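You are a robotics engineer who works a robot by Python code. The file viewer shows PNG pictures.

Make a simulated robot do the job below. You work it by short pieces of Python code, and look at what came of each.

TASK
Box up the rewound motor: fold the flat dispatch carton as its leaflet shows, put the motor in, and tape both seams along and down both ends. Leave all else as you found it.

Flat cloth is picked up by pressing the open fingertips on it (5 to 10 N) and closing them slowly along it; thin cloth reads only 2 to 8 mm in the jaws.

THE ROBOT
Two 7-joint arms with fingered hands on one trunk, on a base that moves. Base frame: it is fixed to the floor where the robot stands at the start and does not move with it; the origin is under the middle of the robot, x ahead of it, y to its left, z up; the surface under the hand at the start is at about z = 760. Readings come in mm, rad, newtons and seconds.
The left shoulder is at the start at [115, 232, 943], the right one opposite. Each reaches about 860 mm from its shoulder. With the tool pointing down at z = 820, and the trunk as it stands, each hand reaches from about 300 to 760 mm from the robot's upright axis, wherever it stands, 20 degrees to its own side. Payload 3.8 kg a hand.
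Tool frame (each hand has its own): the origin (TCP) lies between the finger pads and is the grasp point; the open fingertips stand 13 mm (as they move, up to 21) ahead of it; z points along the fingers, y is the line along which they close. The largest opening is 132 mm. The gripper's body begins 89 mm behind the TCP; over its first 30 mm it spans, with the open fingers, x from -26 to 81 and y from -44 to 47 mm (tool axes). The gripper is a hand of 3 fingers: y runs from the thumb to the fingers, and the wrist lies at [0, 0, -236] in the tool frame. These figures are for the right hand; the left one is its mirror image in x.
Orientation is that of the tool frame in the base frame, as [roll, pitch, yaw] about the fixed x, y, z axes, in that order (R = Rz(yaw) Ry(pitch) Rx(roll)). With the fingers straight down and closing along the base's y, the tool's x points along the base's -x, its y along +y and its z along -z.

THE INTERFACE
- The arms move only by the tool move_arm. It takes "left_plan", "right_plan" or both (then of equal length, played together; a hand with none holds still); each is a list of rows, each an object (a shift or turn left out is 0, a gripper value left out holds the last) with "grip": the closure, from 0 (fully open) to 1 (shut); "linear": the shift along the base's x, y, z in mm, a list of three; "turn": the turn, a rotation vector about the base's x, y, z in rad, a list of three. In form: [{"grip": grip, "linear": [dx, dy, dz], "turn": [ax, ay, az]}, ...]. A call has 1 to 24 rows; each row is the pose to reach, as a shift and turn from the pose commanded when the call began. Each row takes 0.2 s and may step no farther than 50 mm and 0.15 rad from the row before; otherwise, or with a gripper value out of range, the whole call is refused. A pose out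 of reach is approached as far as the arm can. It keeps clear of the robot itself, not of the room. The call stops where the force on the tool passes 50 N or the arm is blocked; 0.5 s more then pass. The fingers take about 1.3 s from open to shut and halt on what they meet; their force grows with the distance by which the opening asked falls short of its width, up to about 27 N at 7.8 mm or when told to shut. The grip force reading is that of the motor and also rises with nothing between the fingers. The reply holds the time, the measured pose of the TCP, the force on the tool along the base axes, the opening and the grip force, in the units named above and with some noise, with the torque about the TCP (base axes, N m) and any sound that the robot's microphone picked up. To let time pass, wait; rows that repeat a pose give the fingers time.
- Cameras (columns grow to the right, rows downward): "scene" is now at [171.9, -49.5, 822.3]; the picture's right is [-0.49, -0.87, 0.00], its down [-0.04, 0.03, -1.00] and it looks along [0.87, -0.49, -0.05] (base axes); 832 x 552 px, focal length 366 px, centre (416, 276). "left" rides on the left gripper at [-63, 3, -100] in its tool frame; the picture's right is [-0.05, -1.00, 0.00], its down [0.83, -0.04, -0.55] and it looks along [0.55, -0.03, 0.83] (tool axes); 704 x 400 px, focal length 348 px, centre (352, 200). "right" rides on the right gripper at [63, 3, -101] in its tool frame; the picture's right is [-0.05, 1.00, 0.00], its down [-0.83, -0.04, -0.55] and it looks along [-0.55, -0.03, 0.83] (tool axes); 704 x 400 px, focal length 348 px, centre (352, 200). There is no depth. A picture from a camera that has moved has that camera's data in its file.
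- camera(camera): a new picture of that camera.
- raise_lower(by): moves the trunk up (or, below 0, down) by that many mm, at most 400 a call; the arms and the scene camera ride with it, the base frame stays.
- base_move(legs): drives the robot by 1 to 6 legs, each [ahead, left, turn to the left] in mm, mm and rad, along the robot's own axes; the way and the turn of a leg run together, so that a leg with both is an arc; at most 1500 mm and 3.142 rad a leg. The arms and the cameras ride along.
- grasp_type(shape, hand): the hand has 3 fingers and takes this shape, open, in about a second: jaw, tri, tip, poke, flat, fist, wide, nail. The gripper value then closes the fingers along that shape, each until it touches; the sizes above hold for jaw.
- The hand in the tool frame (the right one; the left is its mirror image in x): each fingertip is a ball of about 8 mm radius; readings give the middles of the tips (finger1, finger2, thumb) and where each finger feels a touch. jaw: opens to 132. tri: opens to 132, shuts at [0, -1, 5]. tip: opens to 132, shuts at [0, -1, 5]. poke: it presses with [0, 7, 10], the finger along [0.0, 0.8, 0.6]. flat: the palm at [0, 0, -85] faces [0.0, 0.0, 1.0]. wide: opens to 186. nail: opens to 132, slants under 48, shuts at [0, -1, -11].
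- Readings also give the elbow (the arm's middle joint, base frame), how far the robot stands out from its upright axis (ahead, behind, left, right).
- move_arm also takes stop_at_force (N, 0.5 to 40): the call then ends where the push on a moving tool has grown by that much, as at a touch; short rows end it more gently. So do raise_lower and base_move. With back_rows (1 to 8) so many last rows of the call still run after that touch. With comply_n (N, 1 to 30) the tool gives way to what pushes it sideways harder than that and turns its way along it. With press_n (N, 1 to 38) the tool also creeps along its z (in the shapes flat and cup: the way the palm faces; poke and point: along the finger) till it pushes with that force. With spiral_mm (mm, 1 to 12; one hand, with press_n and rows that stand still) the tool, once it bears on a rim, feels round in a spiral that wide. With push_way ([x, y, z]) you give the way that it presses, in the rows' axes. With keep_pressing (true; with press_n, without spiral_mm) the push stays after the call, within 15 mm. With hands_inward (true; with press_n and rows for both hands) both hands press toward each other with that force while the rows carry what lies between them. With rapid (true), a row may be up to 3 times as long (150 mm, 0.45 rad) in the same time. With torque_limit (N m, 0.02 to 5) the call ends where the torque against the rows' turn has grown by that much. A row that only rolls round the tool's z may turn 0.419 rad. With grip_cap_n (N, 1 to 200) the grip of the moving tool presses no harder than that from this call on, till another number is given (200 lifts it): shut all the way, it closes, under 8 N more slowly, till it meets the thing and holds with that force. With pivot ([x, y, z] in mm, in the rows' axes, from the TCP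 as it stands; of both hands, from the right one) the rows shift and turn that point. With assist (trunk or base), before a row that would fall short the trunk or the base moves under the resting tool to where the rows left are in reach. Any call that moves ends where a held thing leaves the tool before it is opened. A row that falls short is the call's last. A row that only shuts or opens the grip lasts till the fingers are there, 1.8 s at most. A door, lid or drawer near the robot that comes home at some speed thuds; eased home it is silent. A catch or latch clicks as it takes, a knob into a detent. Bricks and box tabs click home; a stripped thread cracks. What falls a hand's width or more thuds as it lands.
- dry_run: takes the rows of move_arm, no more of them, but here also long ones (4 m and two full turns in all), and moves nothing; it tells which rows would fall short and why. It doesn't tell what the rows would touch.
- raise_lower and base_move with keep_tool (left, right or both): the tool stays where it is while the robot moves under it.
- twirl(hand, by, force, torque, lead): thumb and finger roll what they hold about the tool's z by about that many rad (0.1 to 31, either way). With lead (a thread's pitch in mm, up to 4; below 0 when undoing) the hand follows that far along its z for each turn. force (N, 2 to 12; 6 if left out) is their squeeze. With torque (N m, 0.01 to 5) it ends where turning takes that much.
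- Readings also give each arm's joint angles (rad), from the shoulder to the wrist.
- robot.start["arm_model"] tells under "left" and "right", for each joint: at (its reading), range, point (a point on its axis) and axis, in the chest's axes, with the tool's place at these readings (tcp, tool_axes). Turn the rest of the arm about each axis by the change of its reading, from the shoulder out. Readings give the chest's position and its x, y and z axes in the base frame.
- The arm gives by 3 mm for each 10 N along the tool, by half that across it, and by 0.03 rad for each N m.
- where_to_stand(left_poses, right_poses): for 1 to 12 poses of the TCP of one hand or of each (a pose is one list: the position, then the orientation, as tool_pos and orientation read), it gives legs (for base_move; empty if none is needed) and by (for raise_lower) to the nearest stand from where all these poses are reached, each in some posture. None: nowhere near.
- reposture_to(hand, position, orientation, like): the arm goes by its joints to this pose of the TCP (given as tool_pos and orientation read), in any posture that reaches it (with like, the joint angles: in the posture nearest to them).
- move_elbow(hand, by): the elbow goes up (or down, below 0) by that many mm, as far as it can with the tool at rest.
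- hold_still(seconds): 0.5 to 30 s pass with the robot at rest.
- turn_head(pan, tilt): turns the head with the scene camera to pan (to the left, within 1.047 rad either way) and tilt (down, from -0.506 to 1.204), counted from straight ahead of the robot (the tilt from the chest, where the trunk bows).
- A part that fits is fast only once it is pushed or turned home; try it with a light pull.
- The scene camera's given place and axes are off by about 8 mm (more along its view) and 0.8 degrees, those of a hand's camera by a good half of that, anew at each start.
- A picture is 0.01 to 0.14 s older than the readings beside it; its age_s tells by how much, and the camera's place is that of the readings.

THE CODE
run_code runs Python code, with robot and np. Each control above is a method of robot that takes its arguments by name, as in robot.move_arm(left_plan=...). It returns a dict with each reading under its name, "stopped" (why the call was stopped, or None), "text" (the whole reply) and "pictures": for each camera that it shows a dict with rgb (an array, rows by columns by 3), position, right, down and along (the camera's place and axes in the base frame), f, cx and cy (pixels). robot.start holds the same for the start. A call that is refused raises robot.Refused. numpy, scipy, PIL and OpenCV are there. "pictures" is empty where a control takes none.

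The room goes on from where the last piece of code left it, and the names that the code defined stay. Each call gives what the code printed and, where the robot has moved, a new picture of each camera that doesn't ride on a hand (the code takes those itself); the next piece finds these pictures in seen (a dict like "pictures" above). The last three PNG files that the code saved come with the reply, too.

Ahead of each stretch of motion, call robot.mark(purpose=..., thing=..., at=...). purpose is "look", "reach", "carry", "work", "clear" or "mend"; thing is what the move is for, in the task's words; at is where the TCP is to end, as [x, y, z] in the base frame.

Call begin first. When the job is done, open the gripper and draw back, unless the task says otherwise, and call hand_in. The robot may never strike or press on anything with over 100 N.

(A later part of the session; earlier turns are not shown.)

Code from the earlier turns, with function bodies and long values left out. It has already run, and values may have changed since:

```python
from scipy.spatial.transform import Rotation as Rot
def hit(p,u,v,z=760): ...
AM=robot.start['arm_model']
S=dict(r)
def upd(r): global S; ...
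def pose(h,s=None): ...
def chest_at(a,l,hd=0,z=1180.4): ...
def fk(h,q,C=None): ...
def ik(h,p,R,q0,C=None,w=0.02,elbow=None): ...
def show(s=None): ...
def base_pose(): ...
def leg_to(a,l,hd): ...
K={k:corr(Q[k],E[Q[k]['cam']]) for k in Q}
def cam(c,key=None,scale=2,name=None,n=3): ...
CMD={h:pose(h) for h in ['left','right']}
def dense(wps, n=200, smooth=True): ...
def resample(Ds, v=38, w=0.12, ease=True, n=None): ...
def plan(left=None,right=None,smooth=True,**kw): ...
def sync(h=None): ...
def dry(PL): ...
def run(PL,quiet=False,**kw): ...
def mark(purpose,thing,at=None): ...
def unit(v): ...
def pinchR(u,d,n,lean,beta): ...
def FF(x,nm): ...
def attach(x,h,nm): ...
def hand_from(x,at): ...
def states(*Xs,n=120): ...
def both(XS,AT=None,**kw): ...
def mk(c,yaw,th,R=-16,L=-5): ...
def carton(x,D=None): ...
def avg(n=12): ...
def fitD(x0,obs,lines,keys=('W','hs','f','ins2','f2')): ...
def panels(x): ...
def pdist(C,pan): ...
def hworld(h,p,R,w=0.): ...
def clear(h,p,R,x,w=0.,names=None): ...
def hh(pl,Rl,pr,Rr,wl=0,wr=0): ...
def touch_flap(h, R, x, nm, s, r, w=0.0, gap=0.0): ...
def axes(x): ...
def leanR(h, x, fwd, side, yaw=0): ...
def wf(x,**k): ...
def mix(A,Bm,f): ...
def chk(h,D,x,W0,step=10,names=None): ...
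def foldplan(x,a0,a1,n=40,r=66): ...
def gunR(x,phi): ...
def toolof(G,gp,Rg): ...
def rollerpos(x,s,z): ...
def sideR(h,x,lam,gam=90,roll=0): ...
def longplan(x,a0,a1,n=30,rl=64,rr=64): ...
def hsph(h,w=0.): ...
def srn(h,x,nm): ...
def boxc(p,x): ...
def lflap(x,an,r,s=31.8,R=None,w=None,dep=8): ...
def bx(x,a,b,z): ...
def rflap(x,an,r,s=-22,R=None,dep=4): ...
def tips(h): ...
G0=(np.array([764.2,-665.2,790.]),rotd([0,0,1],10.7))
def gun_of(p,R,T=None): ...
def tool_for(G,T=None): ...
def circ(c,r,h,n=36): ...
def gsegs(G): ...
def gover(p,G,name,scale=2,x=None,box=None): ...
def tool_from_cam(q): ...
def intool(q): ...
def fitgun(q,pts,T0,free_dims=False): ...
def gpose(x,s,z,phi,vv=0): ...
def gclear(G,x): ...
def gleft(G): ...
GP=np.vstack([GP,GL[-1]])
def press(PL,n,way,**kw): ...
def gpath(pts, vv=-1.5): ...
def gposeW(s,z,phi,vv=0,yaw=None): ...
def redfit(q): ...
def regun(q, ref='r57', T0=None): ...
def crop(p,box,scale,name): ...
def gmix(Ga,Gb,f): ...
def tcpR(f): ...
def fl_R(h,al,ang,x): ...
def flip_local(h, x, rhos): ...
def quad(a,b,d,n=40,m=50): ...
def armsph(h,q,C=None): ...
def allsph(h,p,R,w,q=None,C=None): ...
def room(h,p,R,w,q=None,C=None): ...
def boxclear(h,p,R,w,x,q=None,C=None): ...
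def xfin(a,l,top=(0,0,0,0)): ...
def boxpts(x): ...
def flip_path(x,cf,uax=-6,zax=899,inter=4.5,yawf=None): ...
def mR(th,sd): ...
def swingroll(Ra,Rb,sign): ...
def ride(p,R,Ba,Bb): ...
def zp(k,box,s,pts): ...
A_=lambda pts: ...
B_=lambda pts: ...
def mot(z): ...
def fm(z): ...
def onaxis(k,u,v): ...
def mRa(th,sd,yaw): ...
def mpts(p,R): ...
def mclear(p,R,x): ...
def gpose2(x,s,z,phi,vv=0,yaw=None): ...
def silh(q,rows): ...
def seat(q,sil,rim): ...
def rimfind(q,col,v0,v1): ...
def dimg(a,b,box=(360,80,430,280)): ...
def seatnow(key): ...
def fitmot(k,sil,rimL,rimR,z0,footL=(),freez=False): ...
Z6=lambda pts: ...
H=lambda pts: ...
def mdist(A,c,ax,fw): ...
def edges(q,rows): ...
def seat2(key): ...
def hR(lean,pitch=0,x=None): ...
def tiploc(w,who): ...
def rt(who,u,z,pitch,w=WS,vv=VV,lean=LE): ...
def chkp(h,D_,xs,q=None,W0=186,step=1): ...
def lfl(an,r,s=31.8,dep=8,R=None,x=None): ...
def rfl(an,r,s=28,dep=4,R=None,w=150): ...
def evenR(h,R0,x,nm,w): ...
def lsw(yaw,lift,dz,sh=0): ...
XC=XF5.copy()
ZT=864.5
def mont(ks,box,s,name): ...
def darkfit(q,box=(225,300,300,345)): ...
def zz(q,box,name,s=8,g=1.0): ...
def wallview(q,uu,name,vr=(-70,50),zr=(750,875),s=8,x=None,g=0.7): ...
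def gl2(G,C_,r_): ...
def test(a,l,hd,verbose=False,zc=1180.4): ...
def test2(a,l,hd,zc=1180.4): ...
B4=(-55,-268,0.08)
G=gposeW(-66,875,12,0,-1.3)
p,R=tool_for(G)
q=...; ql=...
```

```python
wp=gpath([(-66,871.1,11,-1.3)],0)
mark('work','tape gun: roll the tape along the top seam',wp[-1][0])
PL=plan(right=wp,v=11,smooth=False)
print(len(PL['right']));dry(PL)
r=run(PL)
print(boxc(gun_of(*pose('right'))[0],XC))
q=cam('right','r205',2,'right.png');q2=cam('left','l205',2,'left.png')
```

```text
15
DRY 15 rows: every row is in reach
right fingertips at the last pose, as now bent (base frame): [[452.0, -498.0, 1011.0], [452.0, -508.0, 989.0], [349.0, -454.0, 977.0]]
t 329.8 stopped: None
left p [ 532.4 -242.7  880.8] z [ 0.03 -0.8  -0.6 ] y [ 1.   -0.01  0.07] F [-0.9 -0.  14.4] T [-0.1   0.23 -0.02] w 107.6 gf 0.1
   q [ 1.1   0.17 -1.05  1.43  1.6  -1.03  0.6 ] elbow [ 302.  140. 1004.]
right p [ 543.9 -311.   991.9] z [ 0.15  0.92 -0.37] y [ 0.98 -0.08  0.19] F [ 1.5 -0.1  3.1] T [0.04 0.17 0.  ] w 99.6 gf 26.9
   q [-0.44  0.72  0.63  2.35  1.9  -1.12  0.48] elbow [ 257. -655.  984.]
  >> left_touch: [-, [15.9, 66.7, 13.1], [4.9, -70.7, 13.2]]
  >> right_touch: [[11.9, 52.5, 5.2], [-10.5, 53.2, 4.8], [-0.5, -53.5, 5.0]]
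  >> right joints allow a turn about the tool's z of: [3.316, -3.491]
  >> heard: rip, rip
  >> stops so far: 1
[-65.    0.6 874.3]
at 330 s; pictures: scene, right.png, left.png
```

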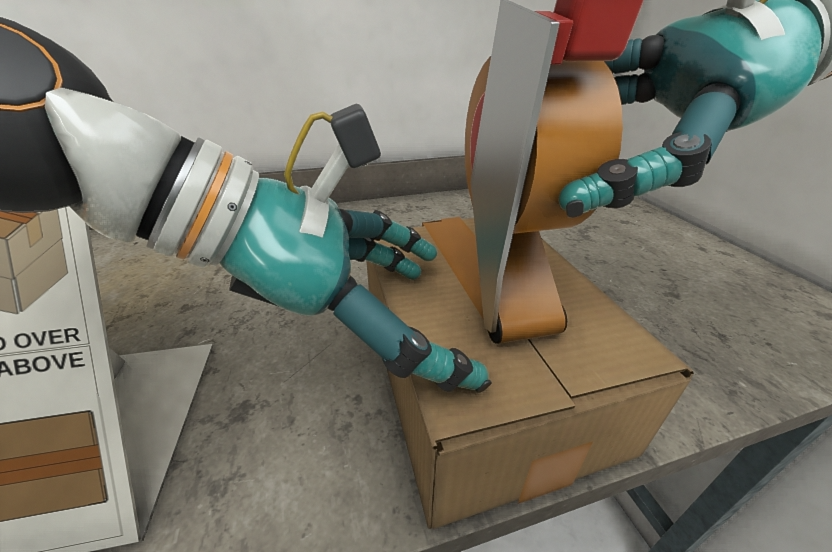

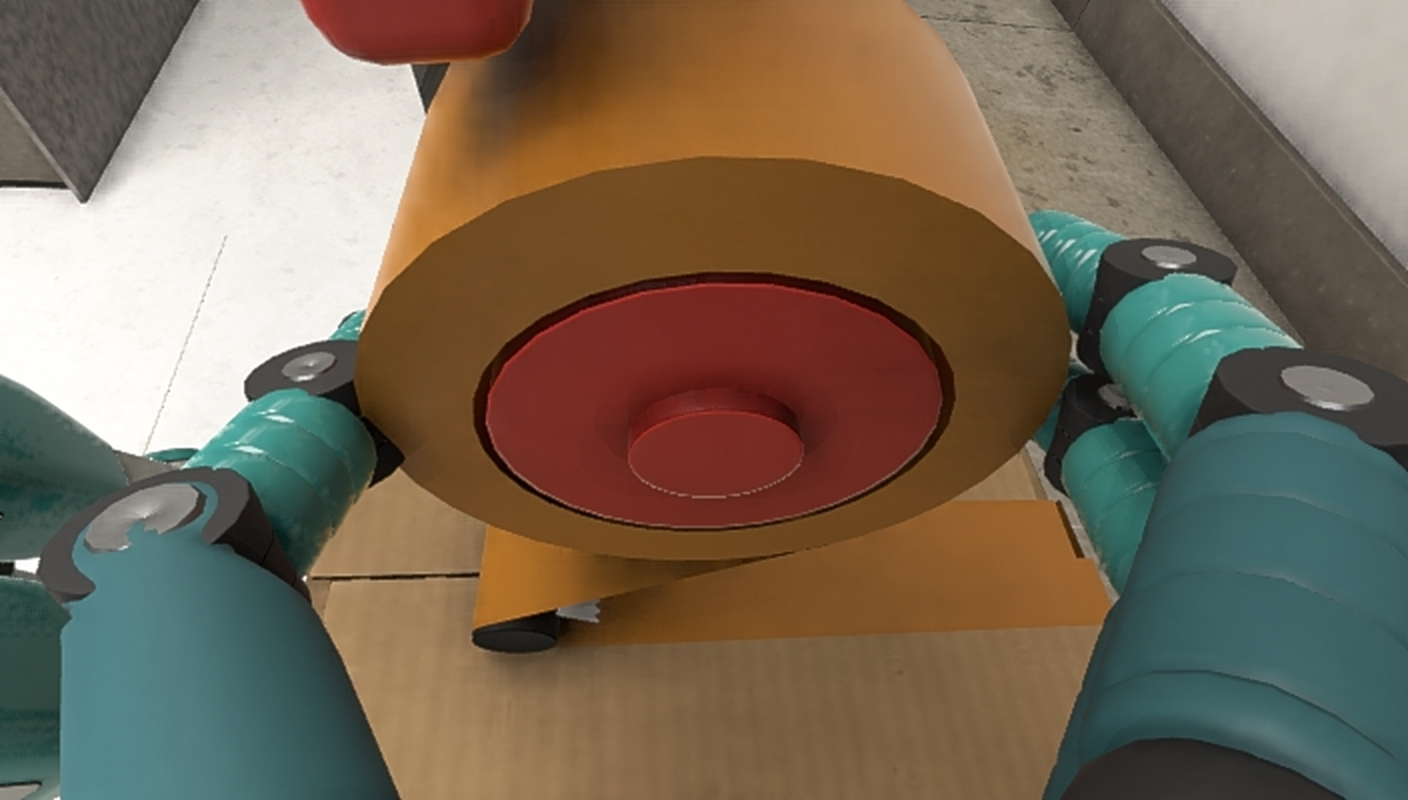

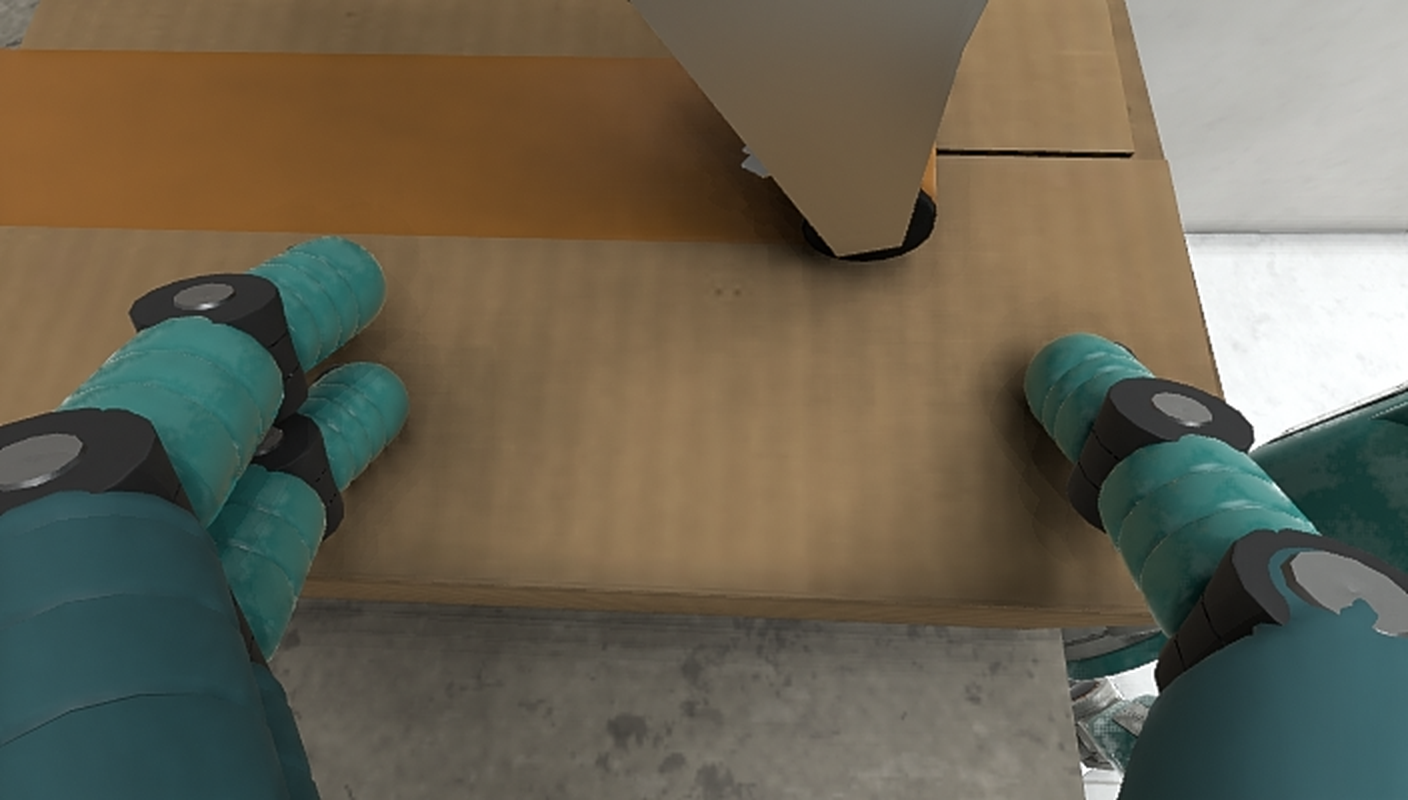

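```python
lg=leg_to(*B4);print(lg)
mark('work','tape gun: step back to tape the near end',pose('right')[0])
r=upd(robot.base_move(legs=[lg],keep_tool='both'));show();sync()
print(base_pose(),boxc(gun_of(*pose('right'))[0],XC),[boxc(t,XC) for t in tips('left')])
```

```text
[-225.70760587414932, -17.167161448515614, -0.426]
t 335.1 stopped: None
left p [ 532.6 -242.8  880.9] z [ 0.03 -0.8  -0.61] y [ 1.   -0.01  0.07] F [ 1.   1.9 13.8] T [-0.03  0.14  0.09] w 107.6 gf 0.1
   q [ 1.23  0.36 -0.72  0.68  1.83 -1.23  0.1 ] elbow [ 241.   22. 1063.]
right p [ 541.2 -312.4  990.8] z [ 0.15  0.92 -0.37] y [ 0.98 -0.08  0.19] F [-1.3 -0.6  3.3] T [0.01 0.35 0.04] w 99.2 gf 27.1
   q [ 0.9   0.58 -0.25  1.25  1.73 -1.23  0.31] elbow [ 231. -615. 1010.]
  >> left_touch: [-, [15.9, 65.5, 12.9], [5.8, -69.8, 12.8]]
  >> right_touch: [[12.1, 52.5, 5.1], [-11.2, 52.5, 5.6], [-0.3, -52.3, 3.3]]
  >> heard: rip
  >> stops so far: 1
(array([ -58.883, -268.345]), 0.07800000000000001) [-68.3  -0.4 873.4] [array([ 23.6,  49.9, 891.7]), array([ 25.7,  64.7, 873. ]), array([-99.4,  57.2, 874.6])]
at 335 s; pictures: scene
```

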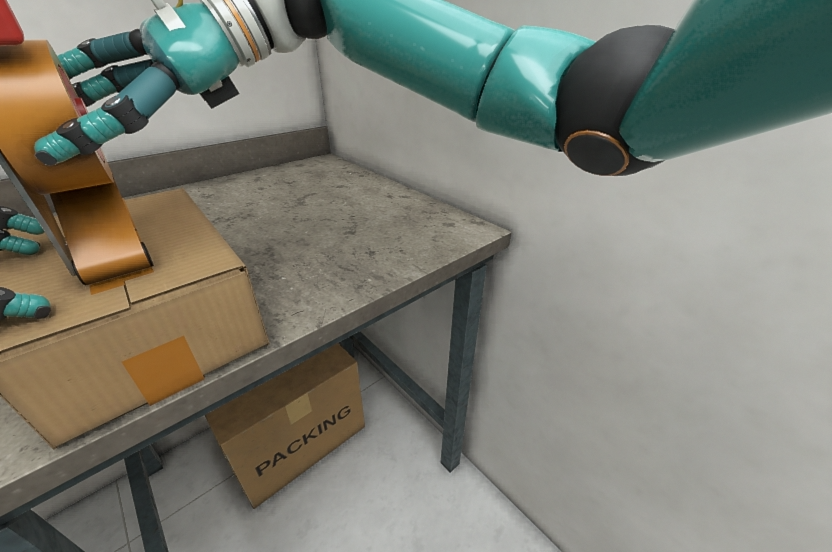

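```python
robot.mark(purpose='look',thing='carton: near edge and wall')
r=upd(robot.turn_head(pan=-0.28,tilt=0.58));show()
s_=cam('scene','s206',2,'scene.png');l_=cam('left','l206',2,'left.png');r_=cam('right','r206',2,False)
for nm,uv in [('Rflap near corner',(1132/2,153/2)),('Lflap near corner',(1167/2,161/2)),('L flap edge',(1220/2,390/2))]:
    print(nm,boxc(hit(K['l205'],*uv,864.5),XC))
print('wall top outer',boxc(hit(K['l205'],1127/2,0,859),XC),boxc(hit(K['l205'],1163/2,155/2,859),XC))
```

```text
t 336.4 stopped: None
left p [ 534.1 -243.7  880.9] z [ 0.03 -0.79 -0.61] y [ 1.   -0.01  0.07] F [-0.5 -0.8 -0.3] T [ 0.01  0.03 -0.01] w 106.9 gf 0.0
   q [ 1.23  0.36 -0.72  0.69  1.82 -1.23  0.1 ] elbow [ 243.   20. 1062.]
right p [ 543.  -312.1  990.9] z [ 0.15  0.92 -0.37] y [ 0.98 -0.08  0.19] F [-0.6  0.4 -2.8] T [-0.01  0.03  0.  ] w 99.2 gf 27.3
   q [ 0.9   0.58 -0.25  1.25  1.73 -1.23  0.32] elbow [ 232. -616. 1009.]
  >> right_touch: [[11.9, 52.8, 4.6], [-11.3, 52.1, 5.0], [0.3, -52.8, 4.3]]
  >> stops so far: 1
Rflap near corner [-125.6    1.4  864.5]
Lflap near corner [-132.6    3.2  864.5]
L flap edge [-133.8   54.7  864.5]
wall top outer [-134.8  -48.   859. ] [-136.    -2.8  859. ]
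at 336 s; pictures: scene, scene.png, left.png
```

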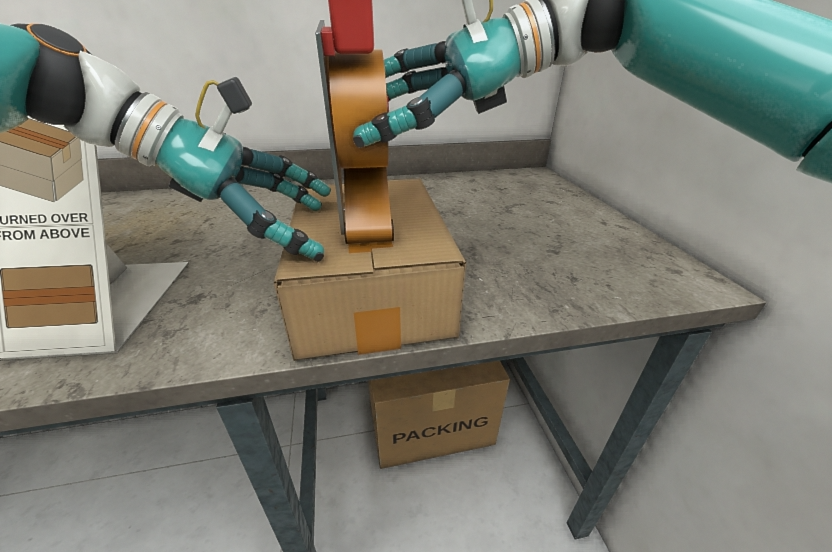

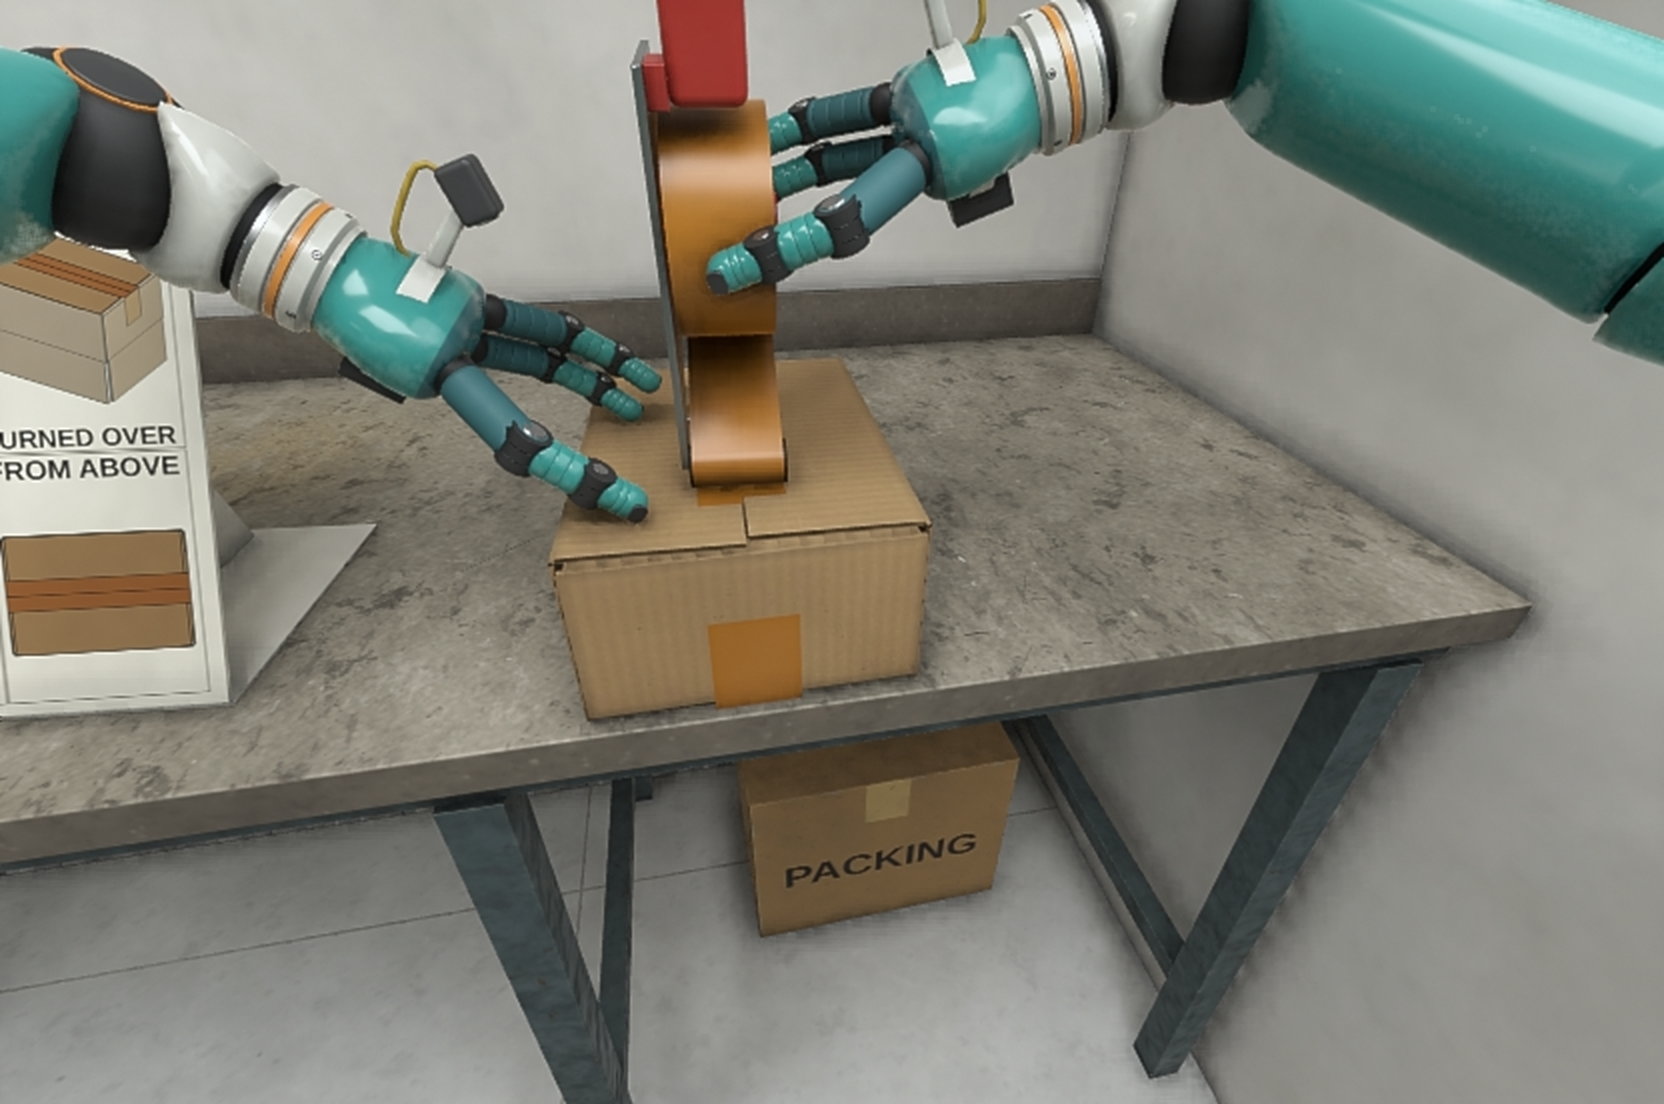

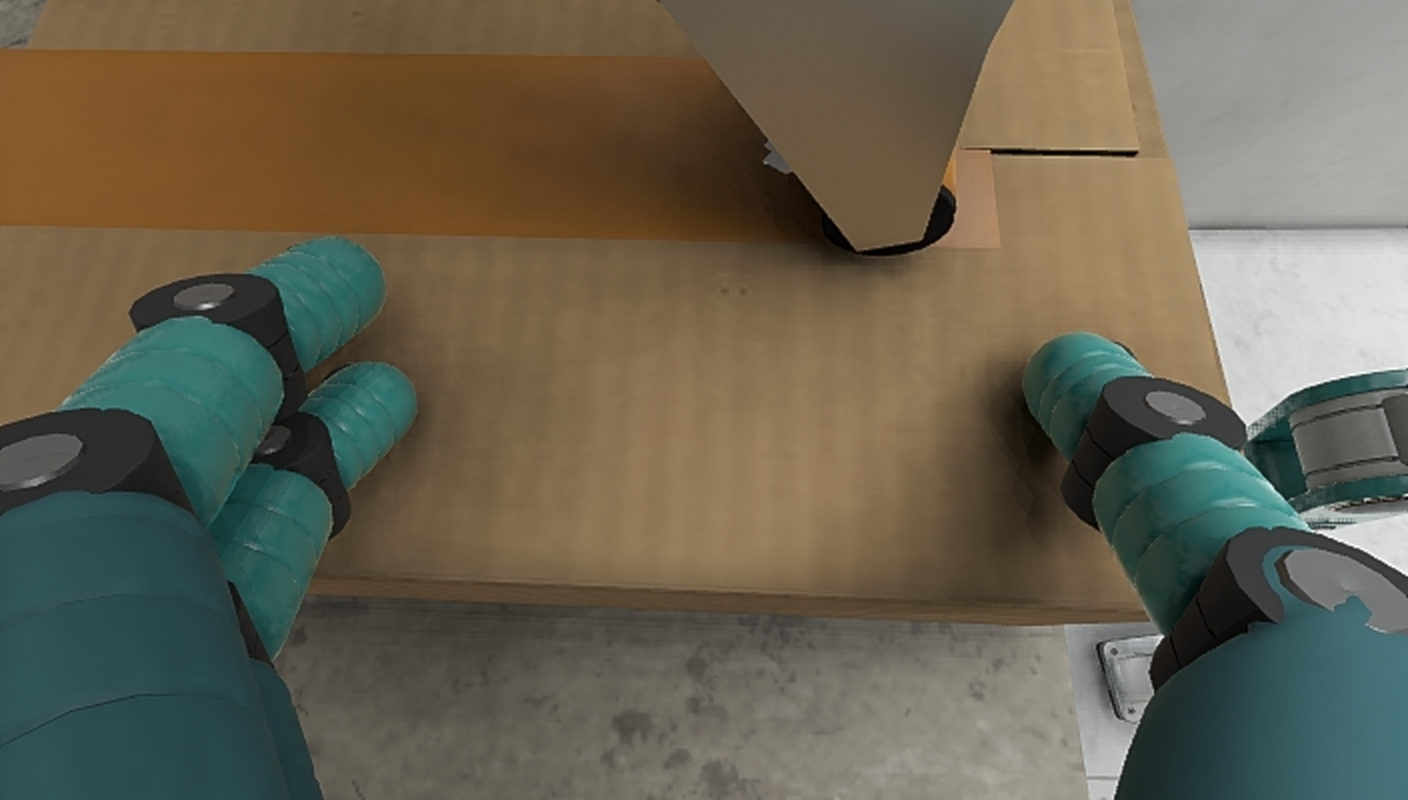

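```python
sync()
G=gun_of(*pose('right'));print(boxc(G[0],XC))
gover(K['l206'],G,'a.png',3,x=XC,box=(330,0,680,200))
gover(K['s206'],G,'b.png',4,x=XC,box=(250,150,500,380))
u_,v_,k_=axes(XC)
P=GP@G[1].T+G[0]
for ph in [10,30,50,70,75,80,83]:
    G_=gposeW(-110,874.5,ph,0,-1.3);P=GP@G_[1].T+G_[0];m=np.linalg.norm(GP[:,:2],axis=1)>16
    p,R=tool_for(G_);A,r=hworld('right',p,R,100)
    print(ph,'gun low',(P[m,2].min()-ZT).round(1),'hand low',((A[:,2]-r).min()-ZT).round(1),'lever',(boxc(G_[0],XC)-boxc(p,XC)).round())
```

```text
[-66.4  -0.1 873.5]
10 gun low 26.8 hand low 106.8 lever [ -42.    7. -117.]
30 gun low 33.7 hand low 95.5 lever [   0.    7. -124.]
50 gun low 27.5 hand low 71.3 lever [  43.    7. -117.]
70 gun low 18.1 hand low 36.4 lever [ 80.   7. -95.]
75 gun low 15.5 hand low 26.8 lever [ 88.   7. -88.]
80 gun low 12.9 hand low 17.0 lever [ 96.   8. -80.]
83 gun low 11.4 hand low 11.0 lever [100.   8. -74.]
at 336 s; pictures: a.png, b.png
```

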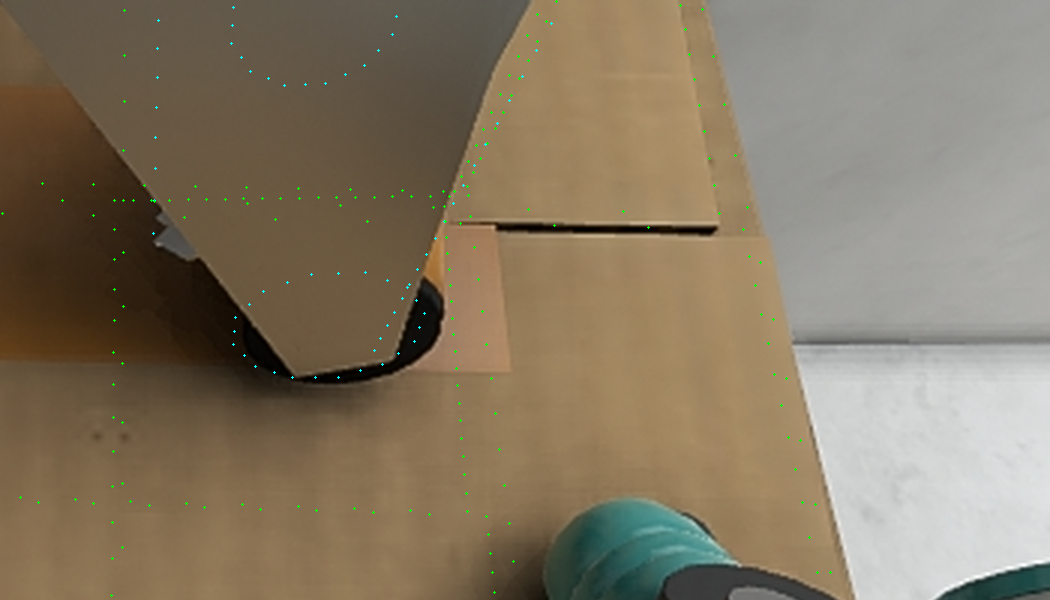

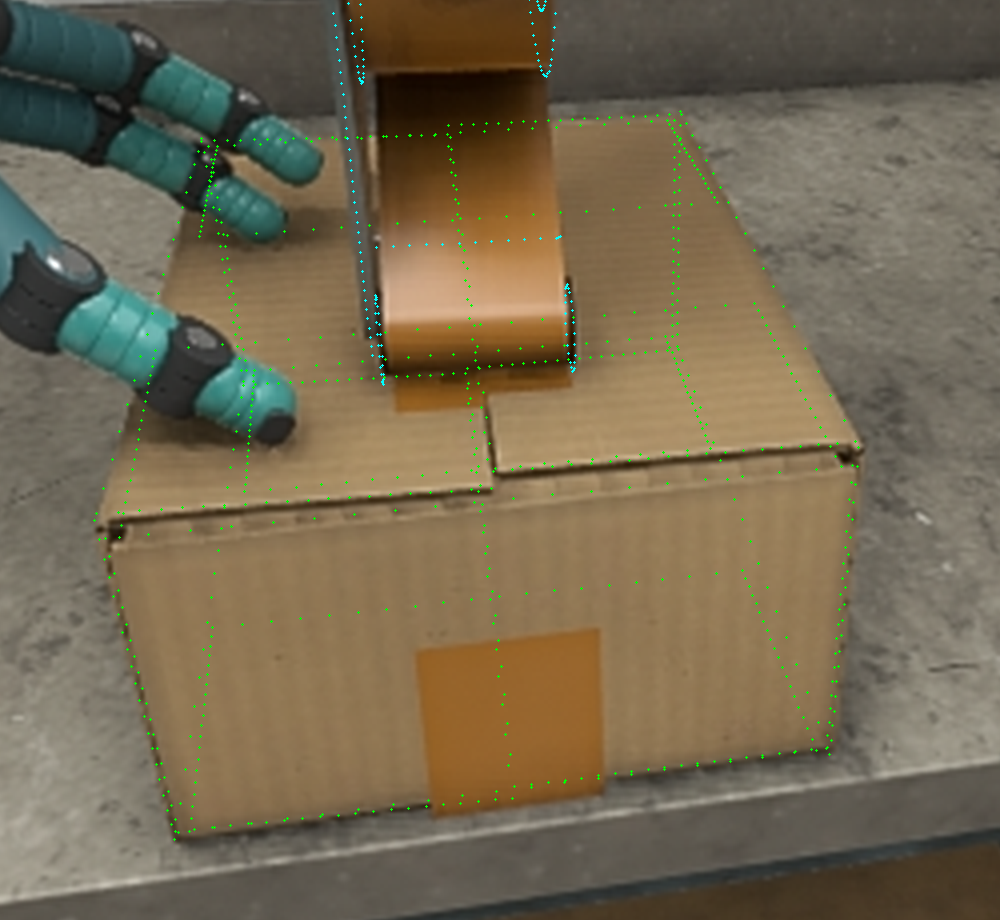

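```python
def cmdof(s,z,ph,F,yw=-1.3):
    G=gposeW(s,z,ph,0,yw);p,R=tool_for(G);u,v,k=axes(XC);Fw=F[0]*u+F[1]*k;r=G[0]-p
    d=R@(np.array([0.4,0.9,0.3])*(R.T@Fw))+4e-5*np.cross(np.cross(r,Fw),r)
    return (s-d@u,z-d@k,ph,yw)
pts=[cmdof(-67,874.3,11,(0,7.5))]+[cmdof(s,874.3,ph,(0,7.5)) for s,ph in [(-76,22),(-86,36),(-96,50),(-106,64),(-118,79)]]
print(np.round(pts,1))
wp=gpath(pts,0)
pl,Rl=CMD['left'];pL=pl+[-0.5,0.5,-7.5]
PL=plan(right=wp,v=20,w=0.085,smooth=True);n=len(PL['right'])
PL['right']=[wp[0]]*2+PL['right'][1:]
PL['left']=[(pl+(pL-pl)*0.6,Rl,None)]+[(pL,Rl,None)]*n
print(n);dry(PL)
mark('work','tape gun: roll the tape to the near edge',wp[-1][0])
r=run(PL)
print(boxc(gun_of(*pose('right'))[0],XC))
q=cam('right','r207',2,'right.png');q2=cam('left','l207',2,'left.png')
```

```text
[[ -66.3  870.8   11.    -1.3]
 [ -76.7  870.7   22.    -1.3]
 [ -88.3  870.    36.    -1.3]
 [ -99.4  868.5   50.    -1.3]
 [-109.7  866.8   64.    -1.3]
 [-121.   865.    79.    -1.3]]
16
DRY 17 rows: every row is in reach
left fingertips at the last pose, as now bent (base frame): [[467.0, -449.0, 883.0], [472.0, -435.0, 864.0], [354.0, -396.0, 866.0]]
right fingertips at the last pose, as now bent (base frame): [[225.0, -405.0, 1006.0], [242.0, -422.0, 1002.0], [216.0, -400.0, 890.0]]
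t 340.3 stopped: None
left p [ 534.6 -242.5  879.9] z [ 0.03 -0.8  -0.6 ] y [ 1.   -0.01  0.07] F [ 0.2  1.5 11.2] T [-0.    0.12  0.06] w 107.3 gf 0.1
   q [ 1.23  0.35 -0.71  0.65  1.83 -1.24  0.08] elbow [ 242.   15. 1061.]
right p [ 350.9 -305.9  950.9] z [ 0.42  0.91 -0.01] y [ 0.15 -0.05  0.99] F [1.  0.9 4.9] T [-0.15 -0.93  0.02] w 99.2 gf 26.3
   q [ 0.08  0.47 -0.19  2.08  1.62 -0.71 -0.89] elbow [  -9. -651.  889.]
  >> left_touch: [-, [15.8, 67.6, 13.6], [4.7, -70.1, 13.5]]
  >> right_touch: [[11.0, 52.8, 4.5], [-11.9, 52.7, 4.4], [0.0, -51.7, 3.7]]
  >> left joints allow a turn about the tool's z of: [2.967, -2.967]
  >> right joints allow a turn about the tool's z of: [4.712, -2.094]
  >> heard: rip, rip, rip
  >> stops so far: 1
[-120.2    0.2  873.1]
at 340 s; pictures: scene, right.png, left.png
```

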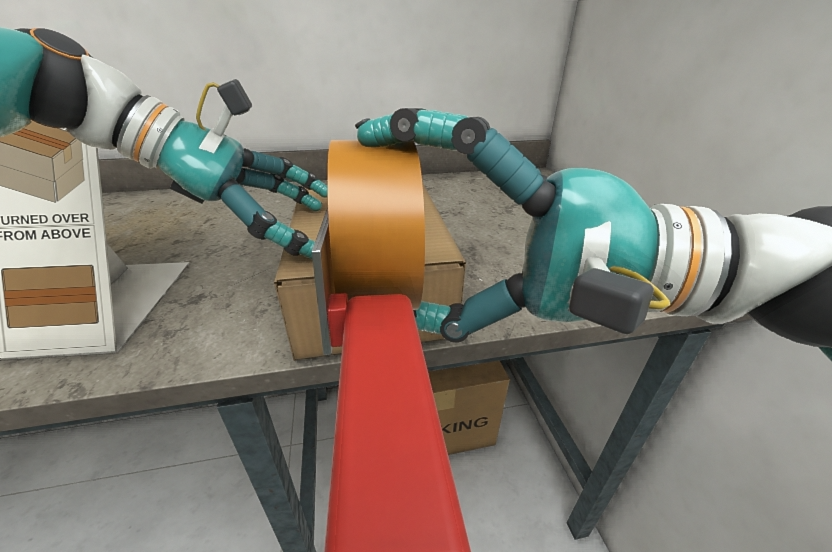

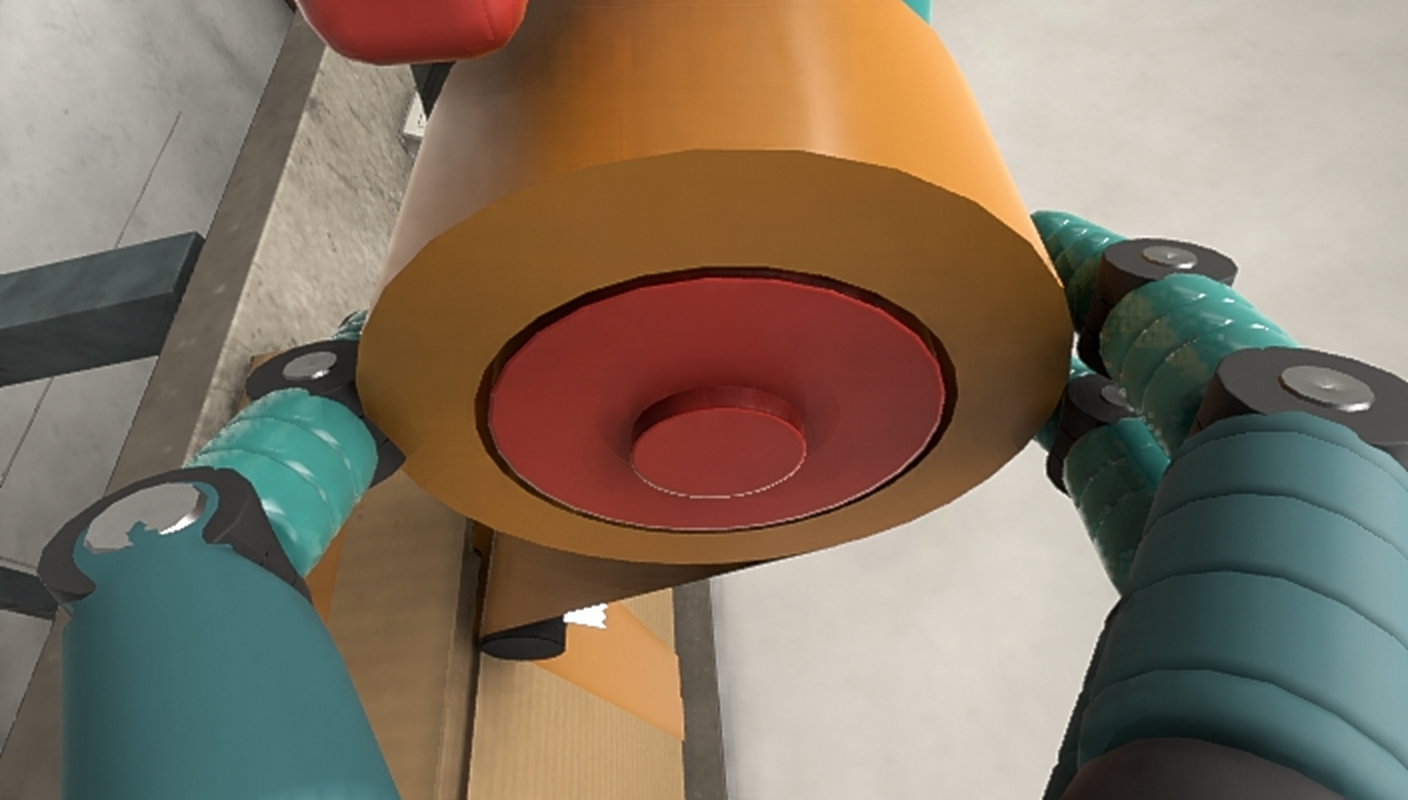

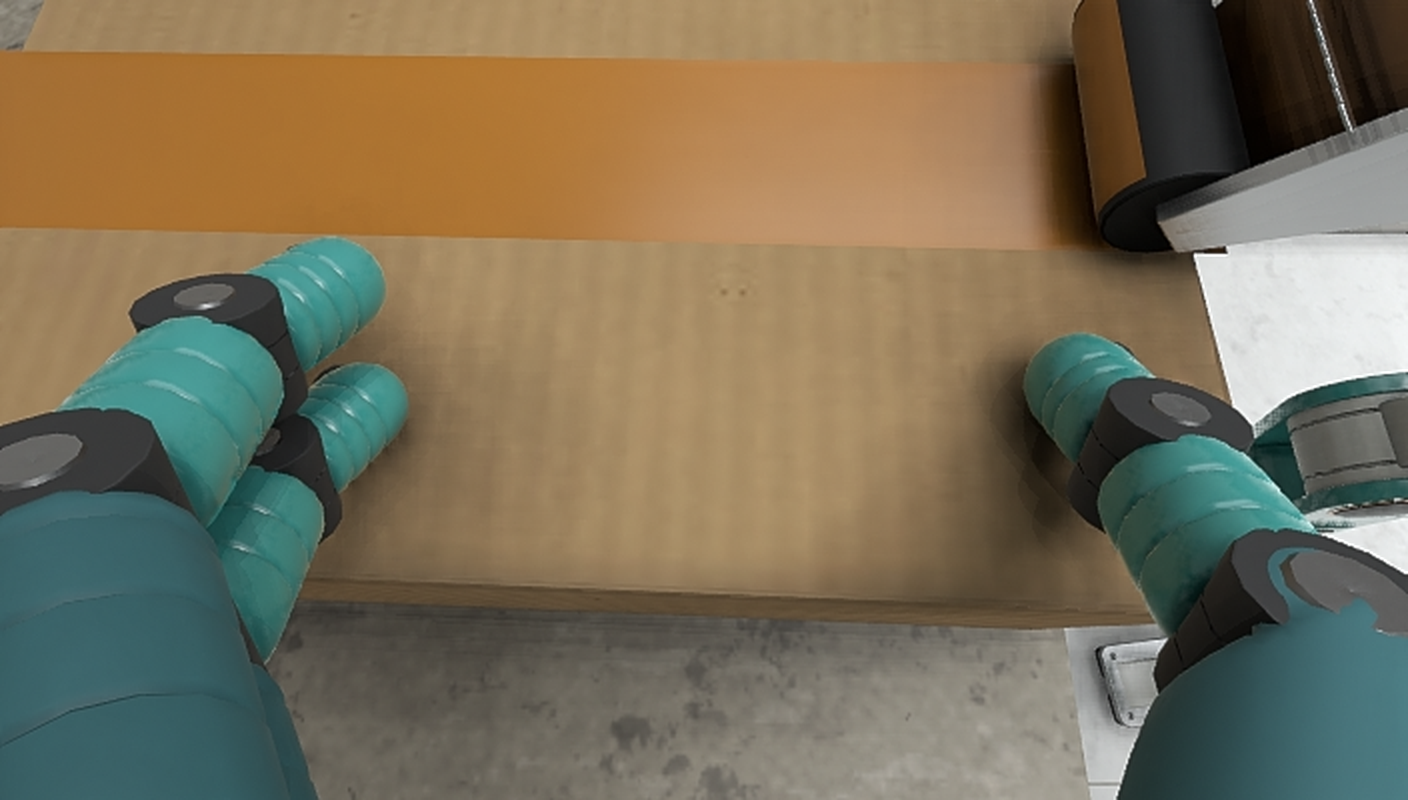

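```python
pts=[(-129,866,81,-1.0),(-134,867,82,-0.6),(-136.6,865.5,83,-0.3),(-137.6,861,83,0),(-137.9,850,83,0.1)]
wp=gpath(pts,0)
PL=plan(right=wp,v=4.5,w=0.05,smooth=True);n=len(PL['right'])
pl,Rl=CMD['left'];PL['left']=[(pl+[0,0,-2],Rl,None)]*n
print(n);dry(PL)
mark('work','tape gun: roll the tape round the near edge',wp[-1][0])
r=run(PL,stop_at_force=20)
print(boxc(gun_of(*pose('right'))[0],XC))
q=cam('right','r208',2,'right.png');q2=cam('left','l208',2,'left.png')
```

```text
11
DRY 11 rows: every row is in reach
left fingertips at the last pose, as now bent (base frame): [[467.0, -449.0, 881.0], [473.0, -436.0, 862.0], [354.0, -396.0, 864.0]]
right fingertips at the last pose, as now bent (base frame): [[200.0, -397.0, 984.0], [217.0, -414.0, 981.0], [198.0, -395.0, 868.0]]
t 342.8 stopped: None
left p [ 535.  -242.3  880.1] z [ 0.03 -0.8  -0.6 ] y [ 1.   -0.01  0.07] F [-0.1  0.2 14.2] T [-0.08  0.35 -0.17] w 107.4 gf 0.0
   q [ 1.23  0.35 -0.71  0.65  1.83 -1.24  0.08] elbow [ 242.   15. 1061.]
right p [ 327.3 -308.8  925. ] z [ 0.39  0.92 -0.  ] y [ 0.13 -0.05  0.99] F [-4.1 -0.5 -4.2] T [-0.02  0.26  0.11] w 98.4 gf 27.2
   q [ 0.01  0.44 -0.18  2.05  1.73 -0.76 -1.09] elbow [ -33. -643.  881.]
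  >> left_touch: [-, [15.8, 65.9, 12.3], [4.8, -69.9, 13.3]]
  >> right_touch: [[11.9, 52.5, 4.4], [-12.0, 52.1, 5.2], [0.0, -53.6, 5.2]]
  >> left joints allow a turn about the tool's z of: [2.967, -2.967]
  >> right joints allow a turn about the tool's z of: [4.887, -1.92]
  >> heard: rip
  >> stops so far: 1
[-142.5    0.4  849.2]
at 343 s; pictures: scene, right.png, left.png
```

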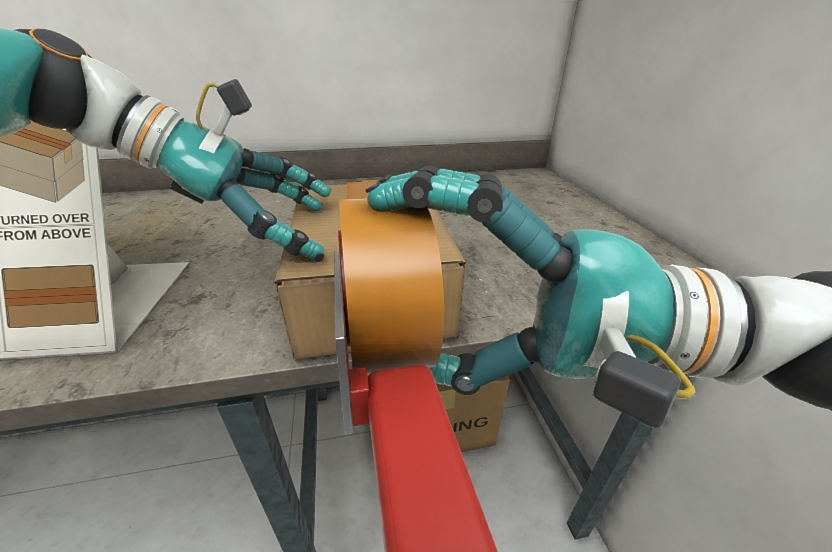

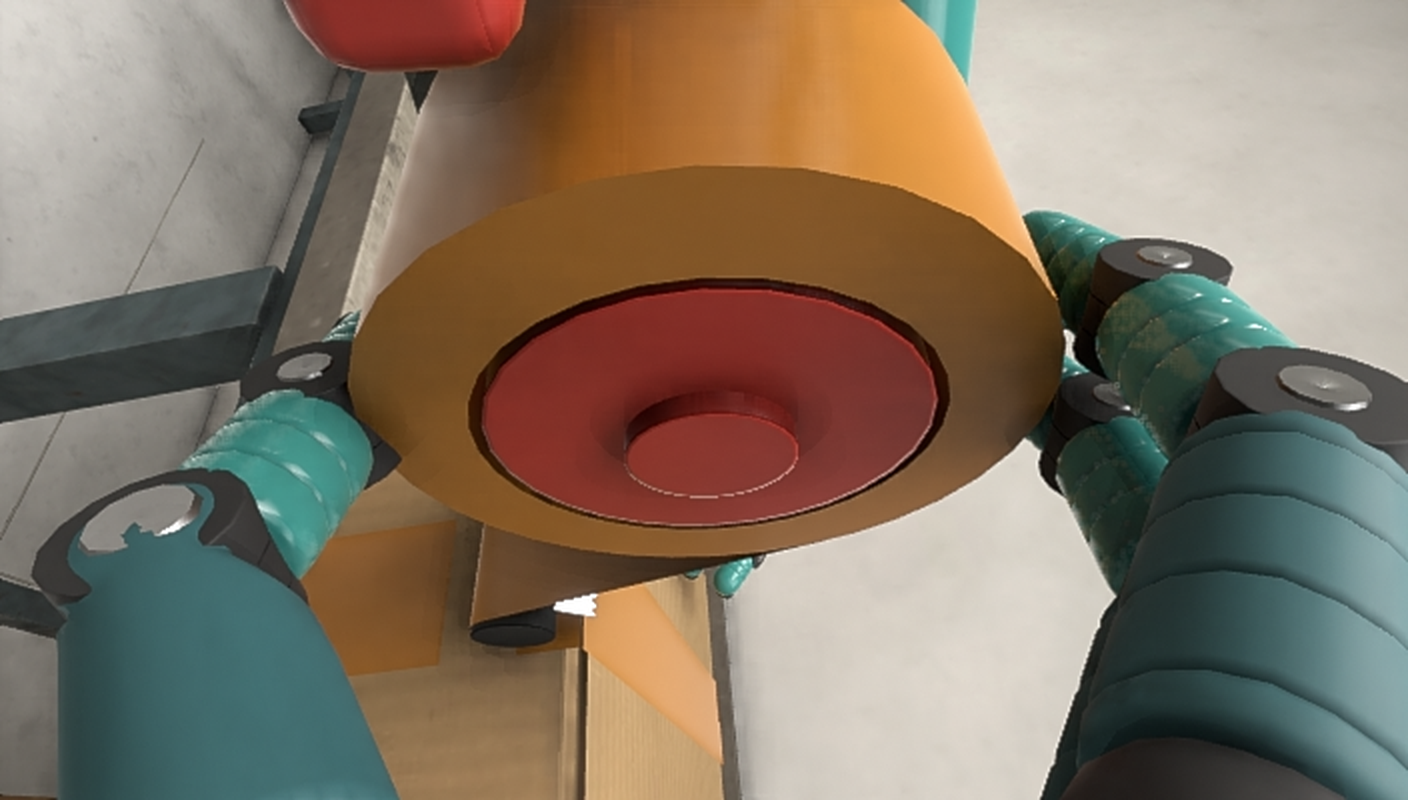

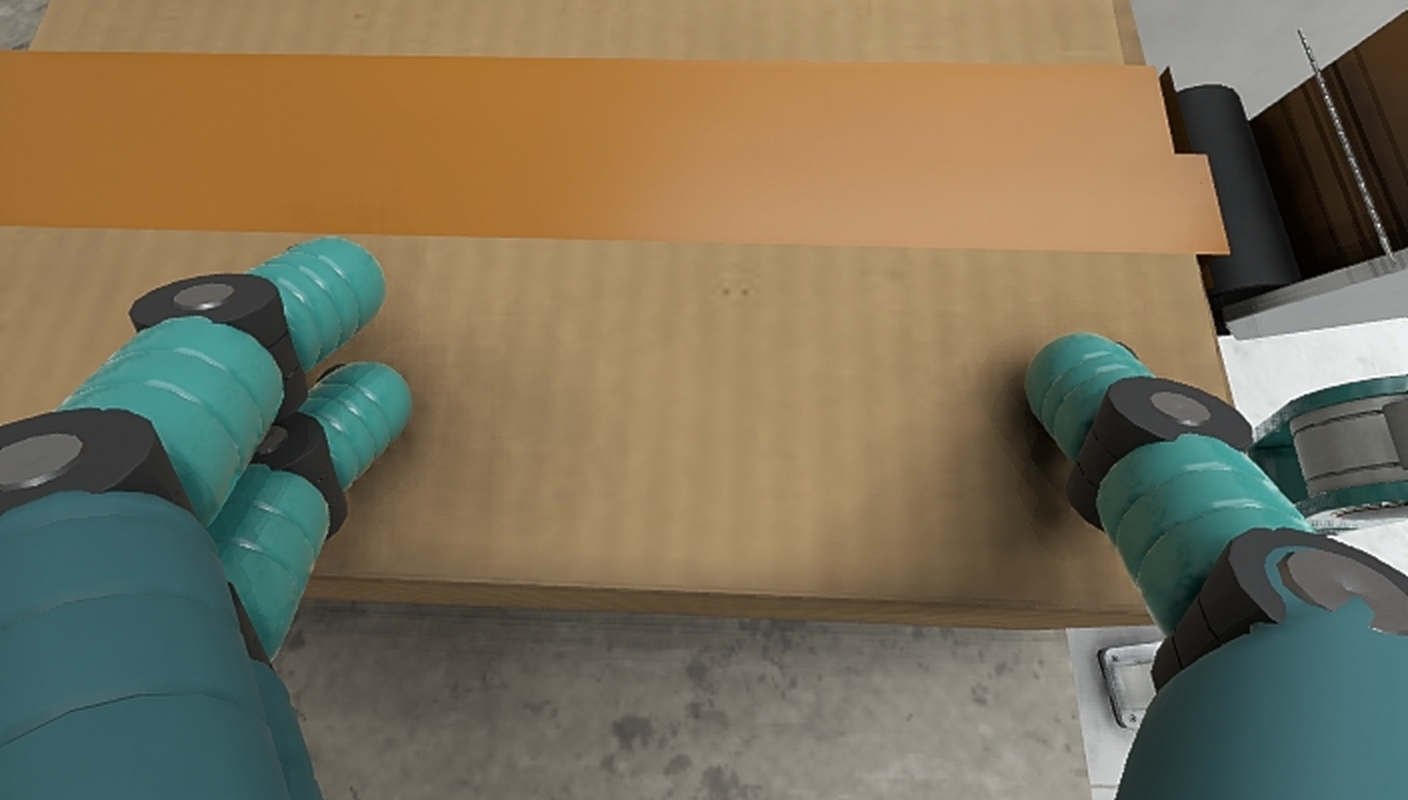

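```python
wp=gpath([(-135.0,850,83,0.1),(-135.0,818.5,83,0.1)],0)
PL=plan(right=wp[1:],v=6,smooth=False)
D=dense([wp[0],wp[1]],smooth=False);PL=resample({'right':D},v=6);PL['right']=[wp[0]]+PL['right']
print(len(PL['right']));dry(PL)
mark('work','tape gun: roll the tape down the near wall',wp[-1][0])
r=run(PL,stop_at_force=15)
print(boxc(gun_of(*pose('right'))[0],XC))
q=cam('right','r209',2,'right.png');q2=cam('left','l209',2,'left.png')
```

```text
8
DRY 8 rows: every row is in reach
right fingertips at the last pose, as now bent (base frame): [[202.0, -398.0, 952.0], [220.0, -414.0, 949.0], [200.0, -397.0, 835.0]]
t 344.8 stopped: None
left p [ 534.8 -242.4  880. ] z [ 0.03 -0.8  -0.6 ] y [ 1.   -0.01  0.07] F [-0.3  1.2 15.5] T [-0.03  0.23 -0.03] w 107.5 gf 0.0
   q [ 1.23  0.35 -0.71  0.66  1.83 -1.24  0.08] elbow [ 239.   17. 1062.]
right p [ 328.9 -307.4  891.8] z [ 0.38  0.92 -0.  ] y [ 0.14 -0.05  0.99] F [-8.2  0.7 -3.5] T [-0.05  0.44  0.13] w 98.4 gf 27.3
   q [-0.    0.39 -0.19  1.95  1.78 -0.8  -1.22] elbow [ -43. -631.  879.]
  >> left_touch: [-, [15.9, 66.9, 13.5], [5.2, -69.4, 12.8]]
  >> right_touch: [[12.0, 52.1, 5.0], [-11.0, 52.3, 6.1], [0.0, -54.4, 3.3]]
  >> right joints allow a turn about the tool's z of: [4.887, -1.745]
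  >> heard: rip
  >> stops so far: 1
[-141.8    2.4  814.9]
at 345 s; pictures: scene, right.png, left.png
```

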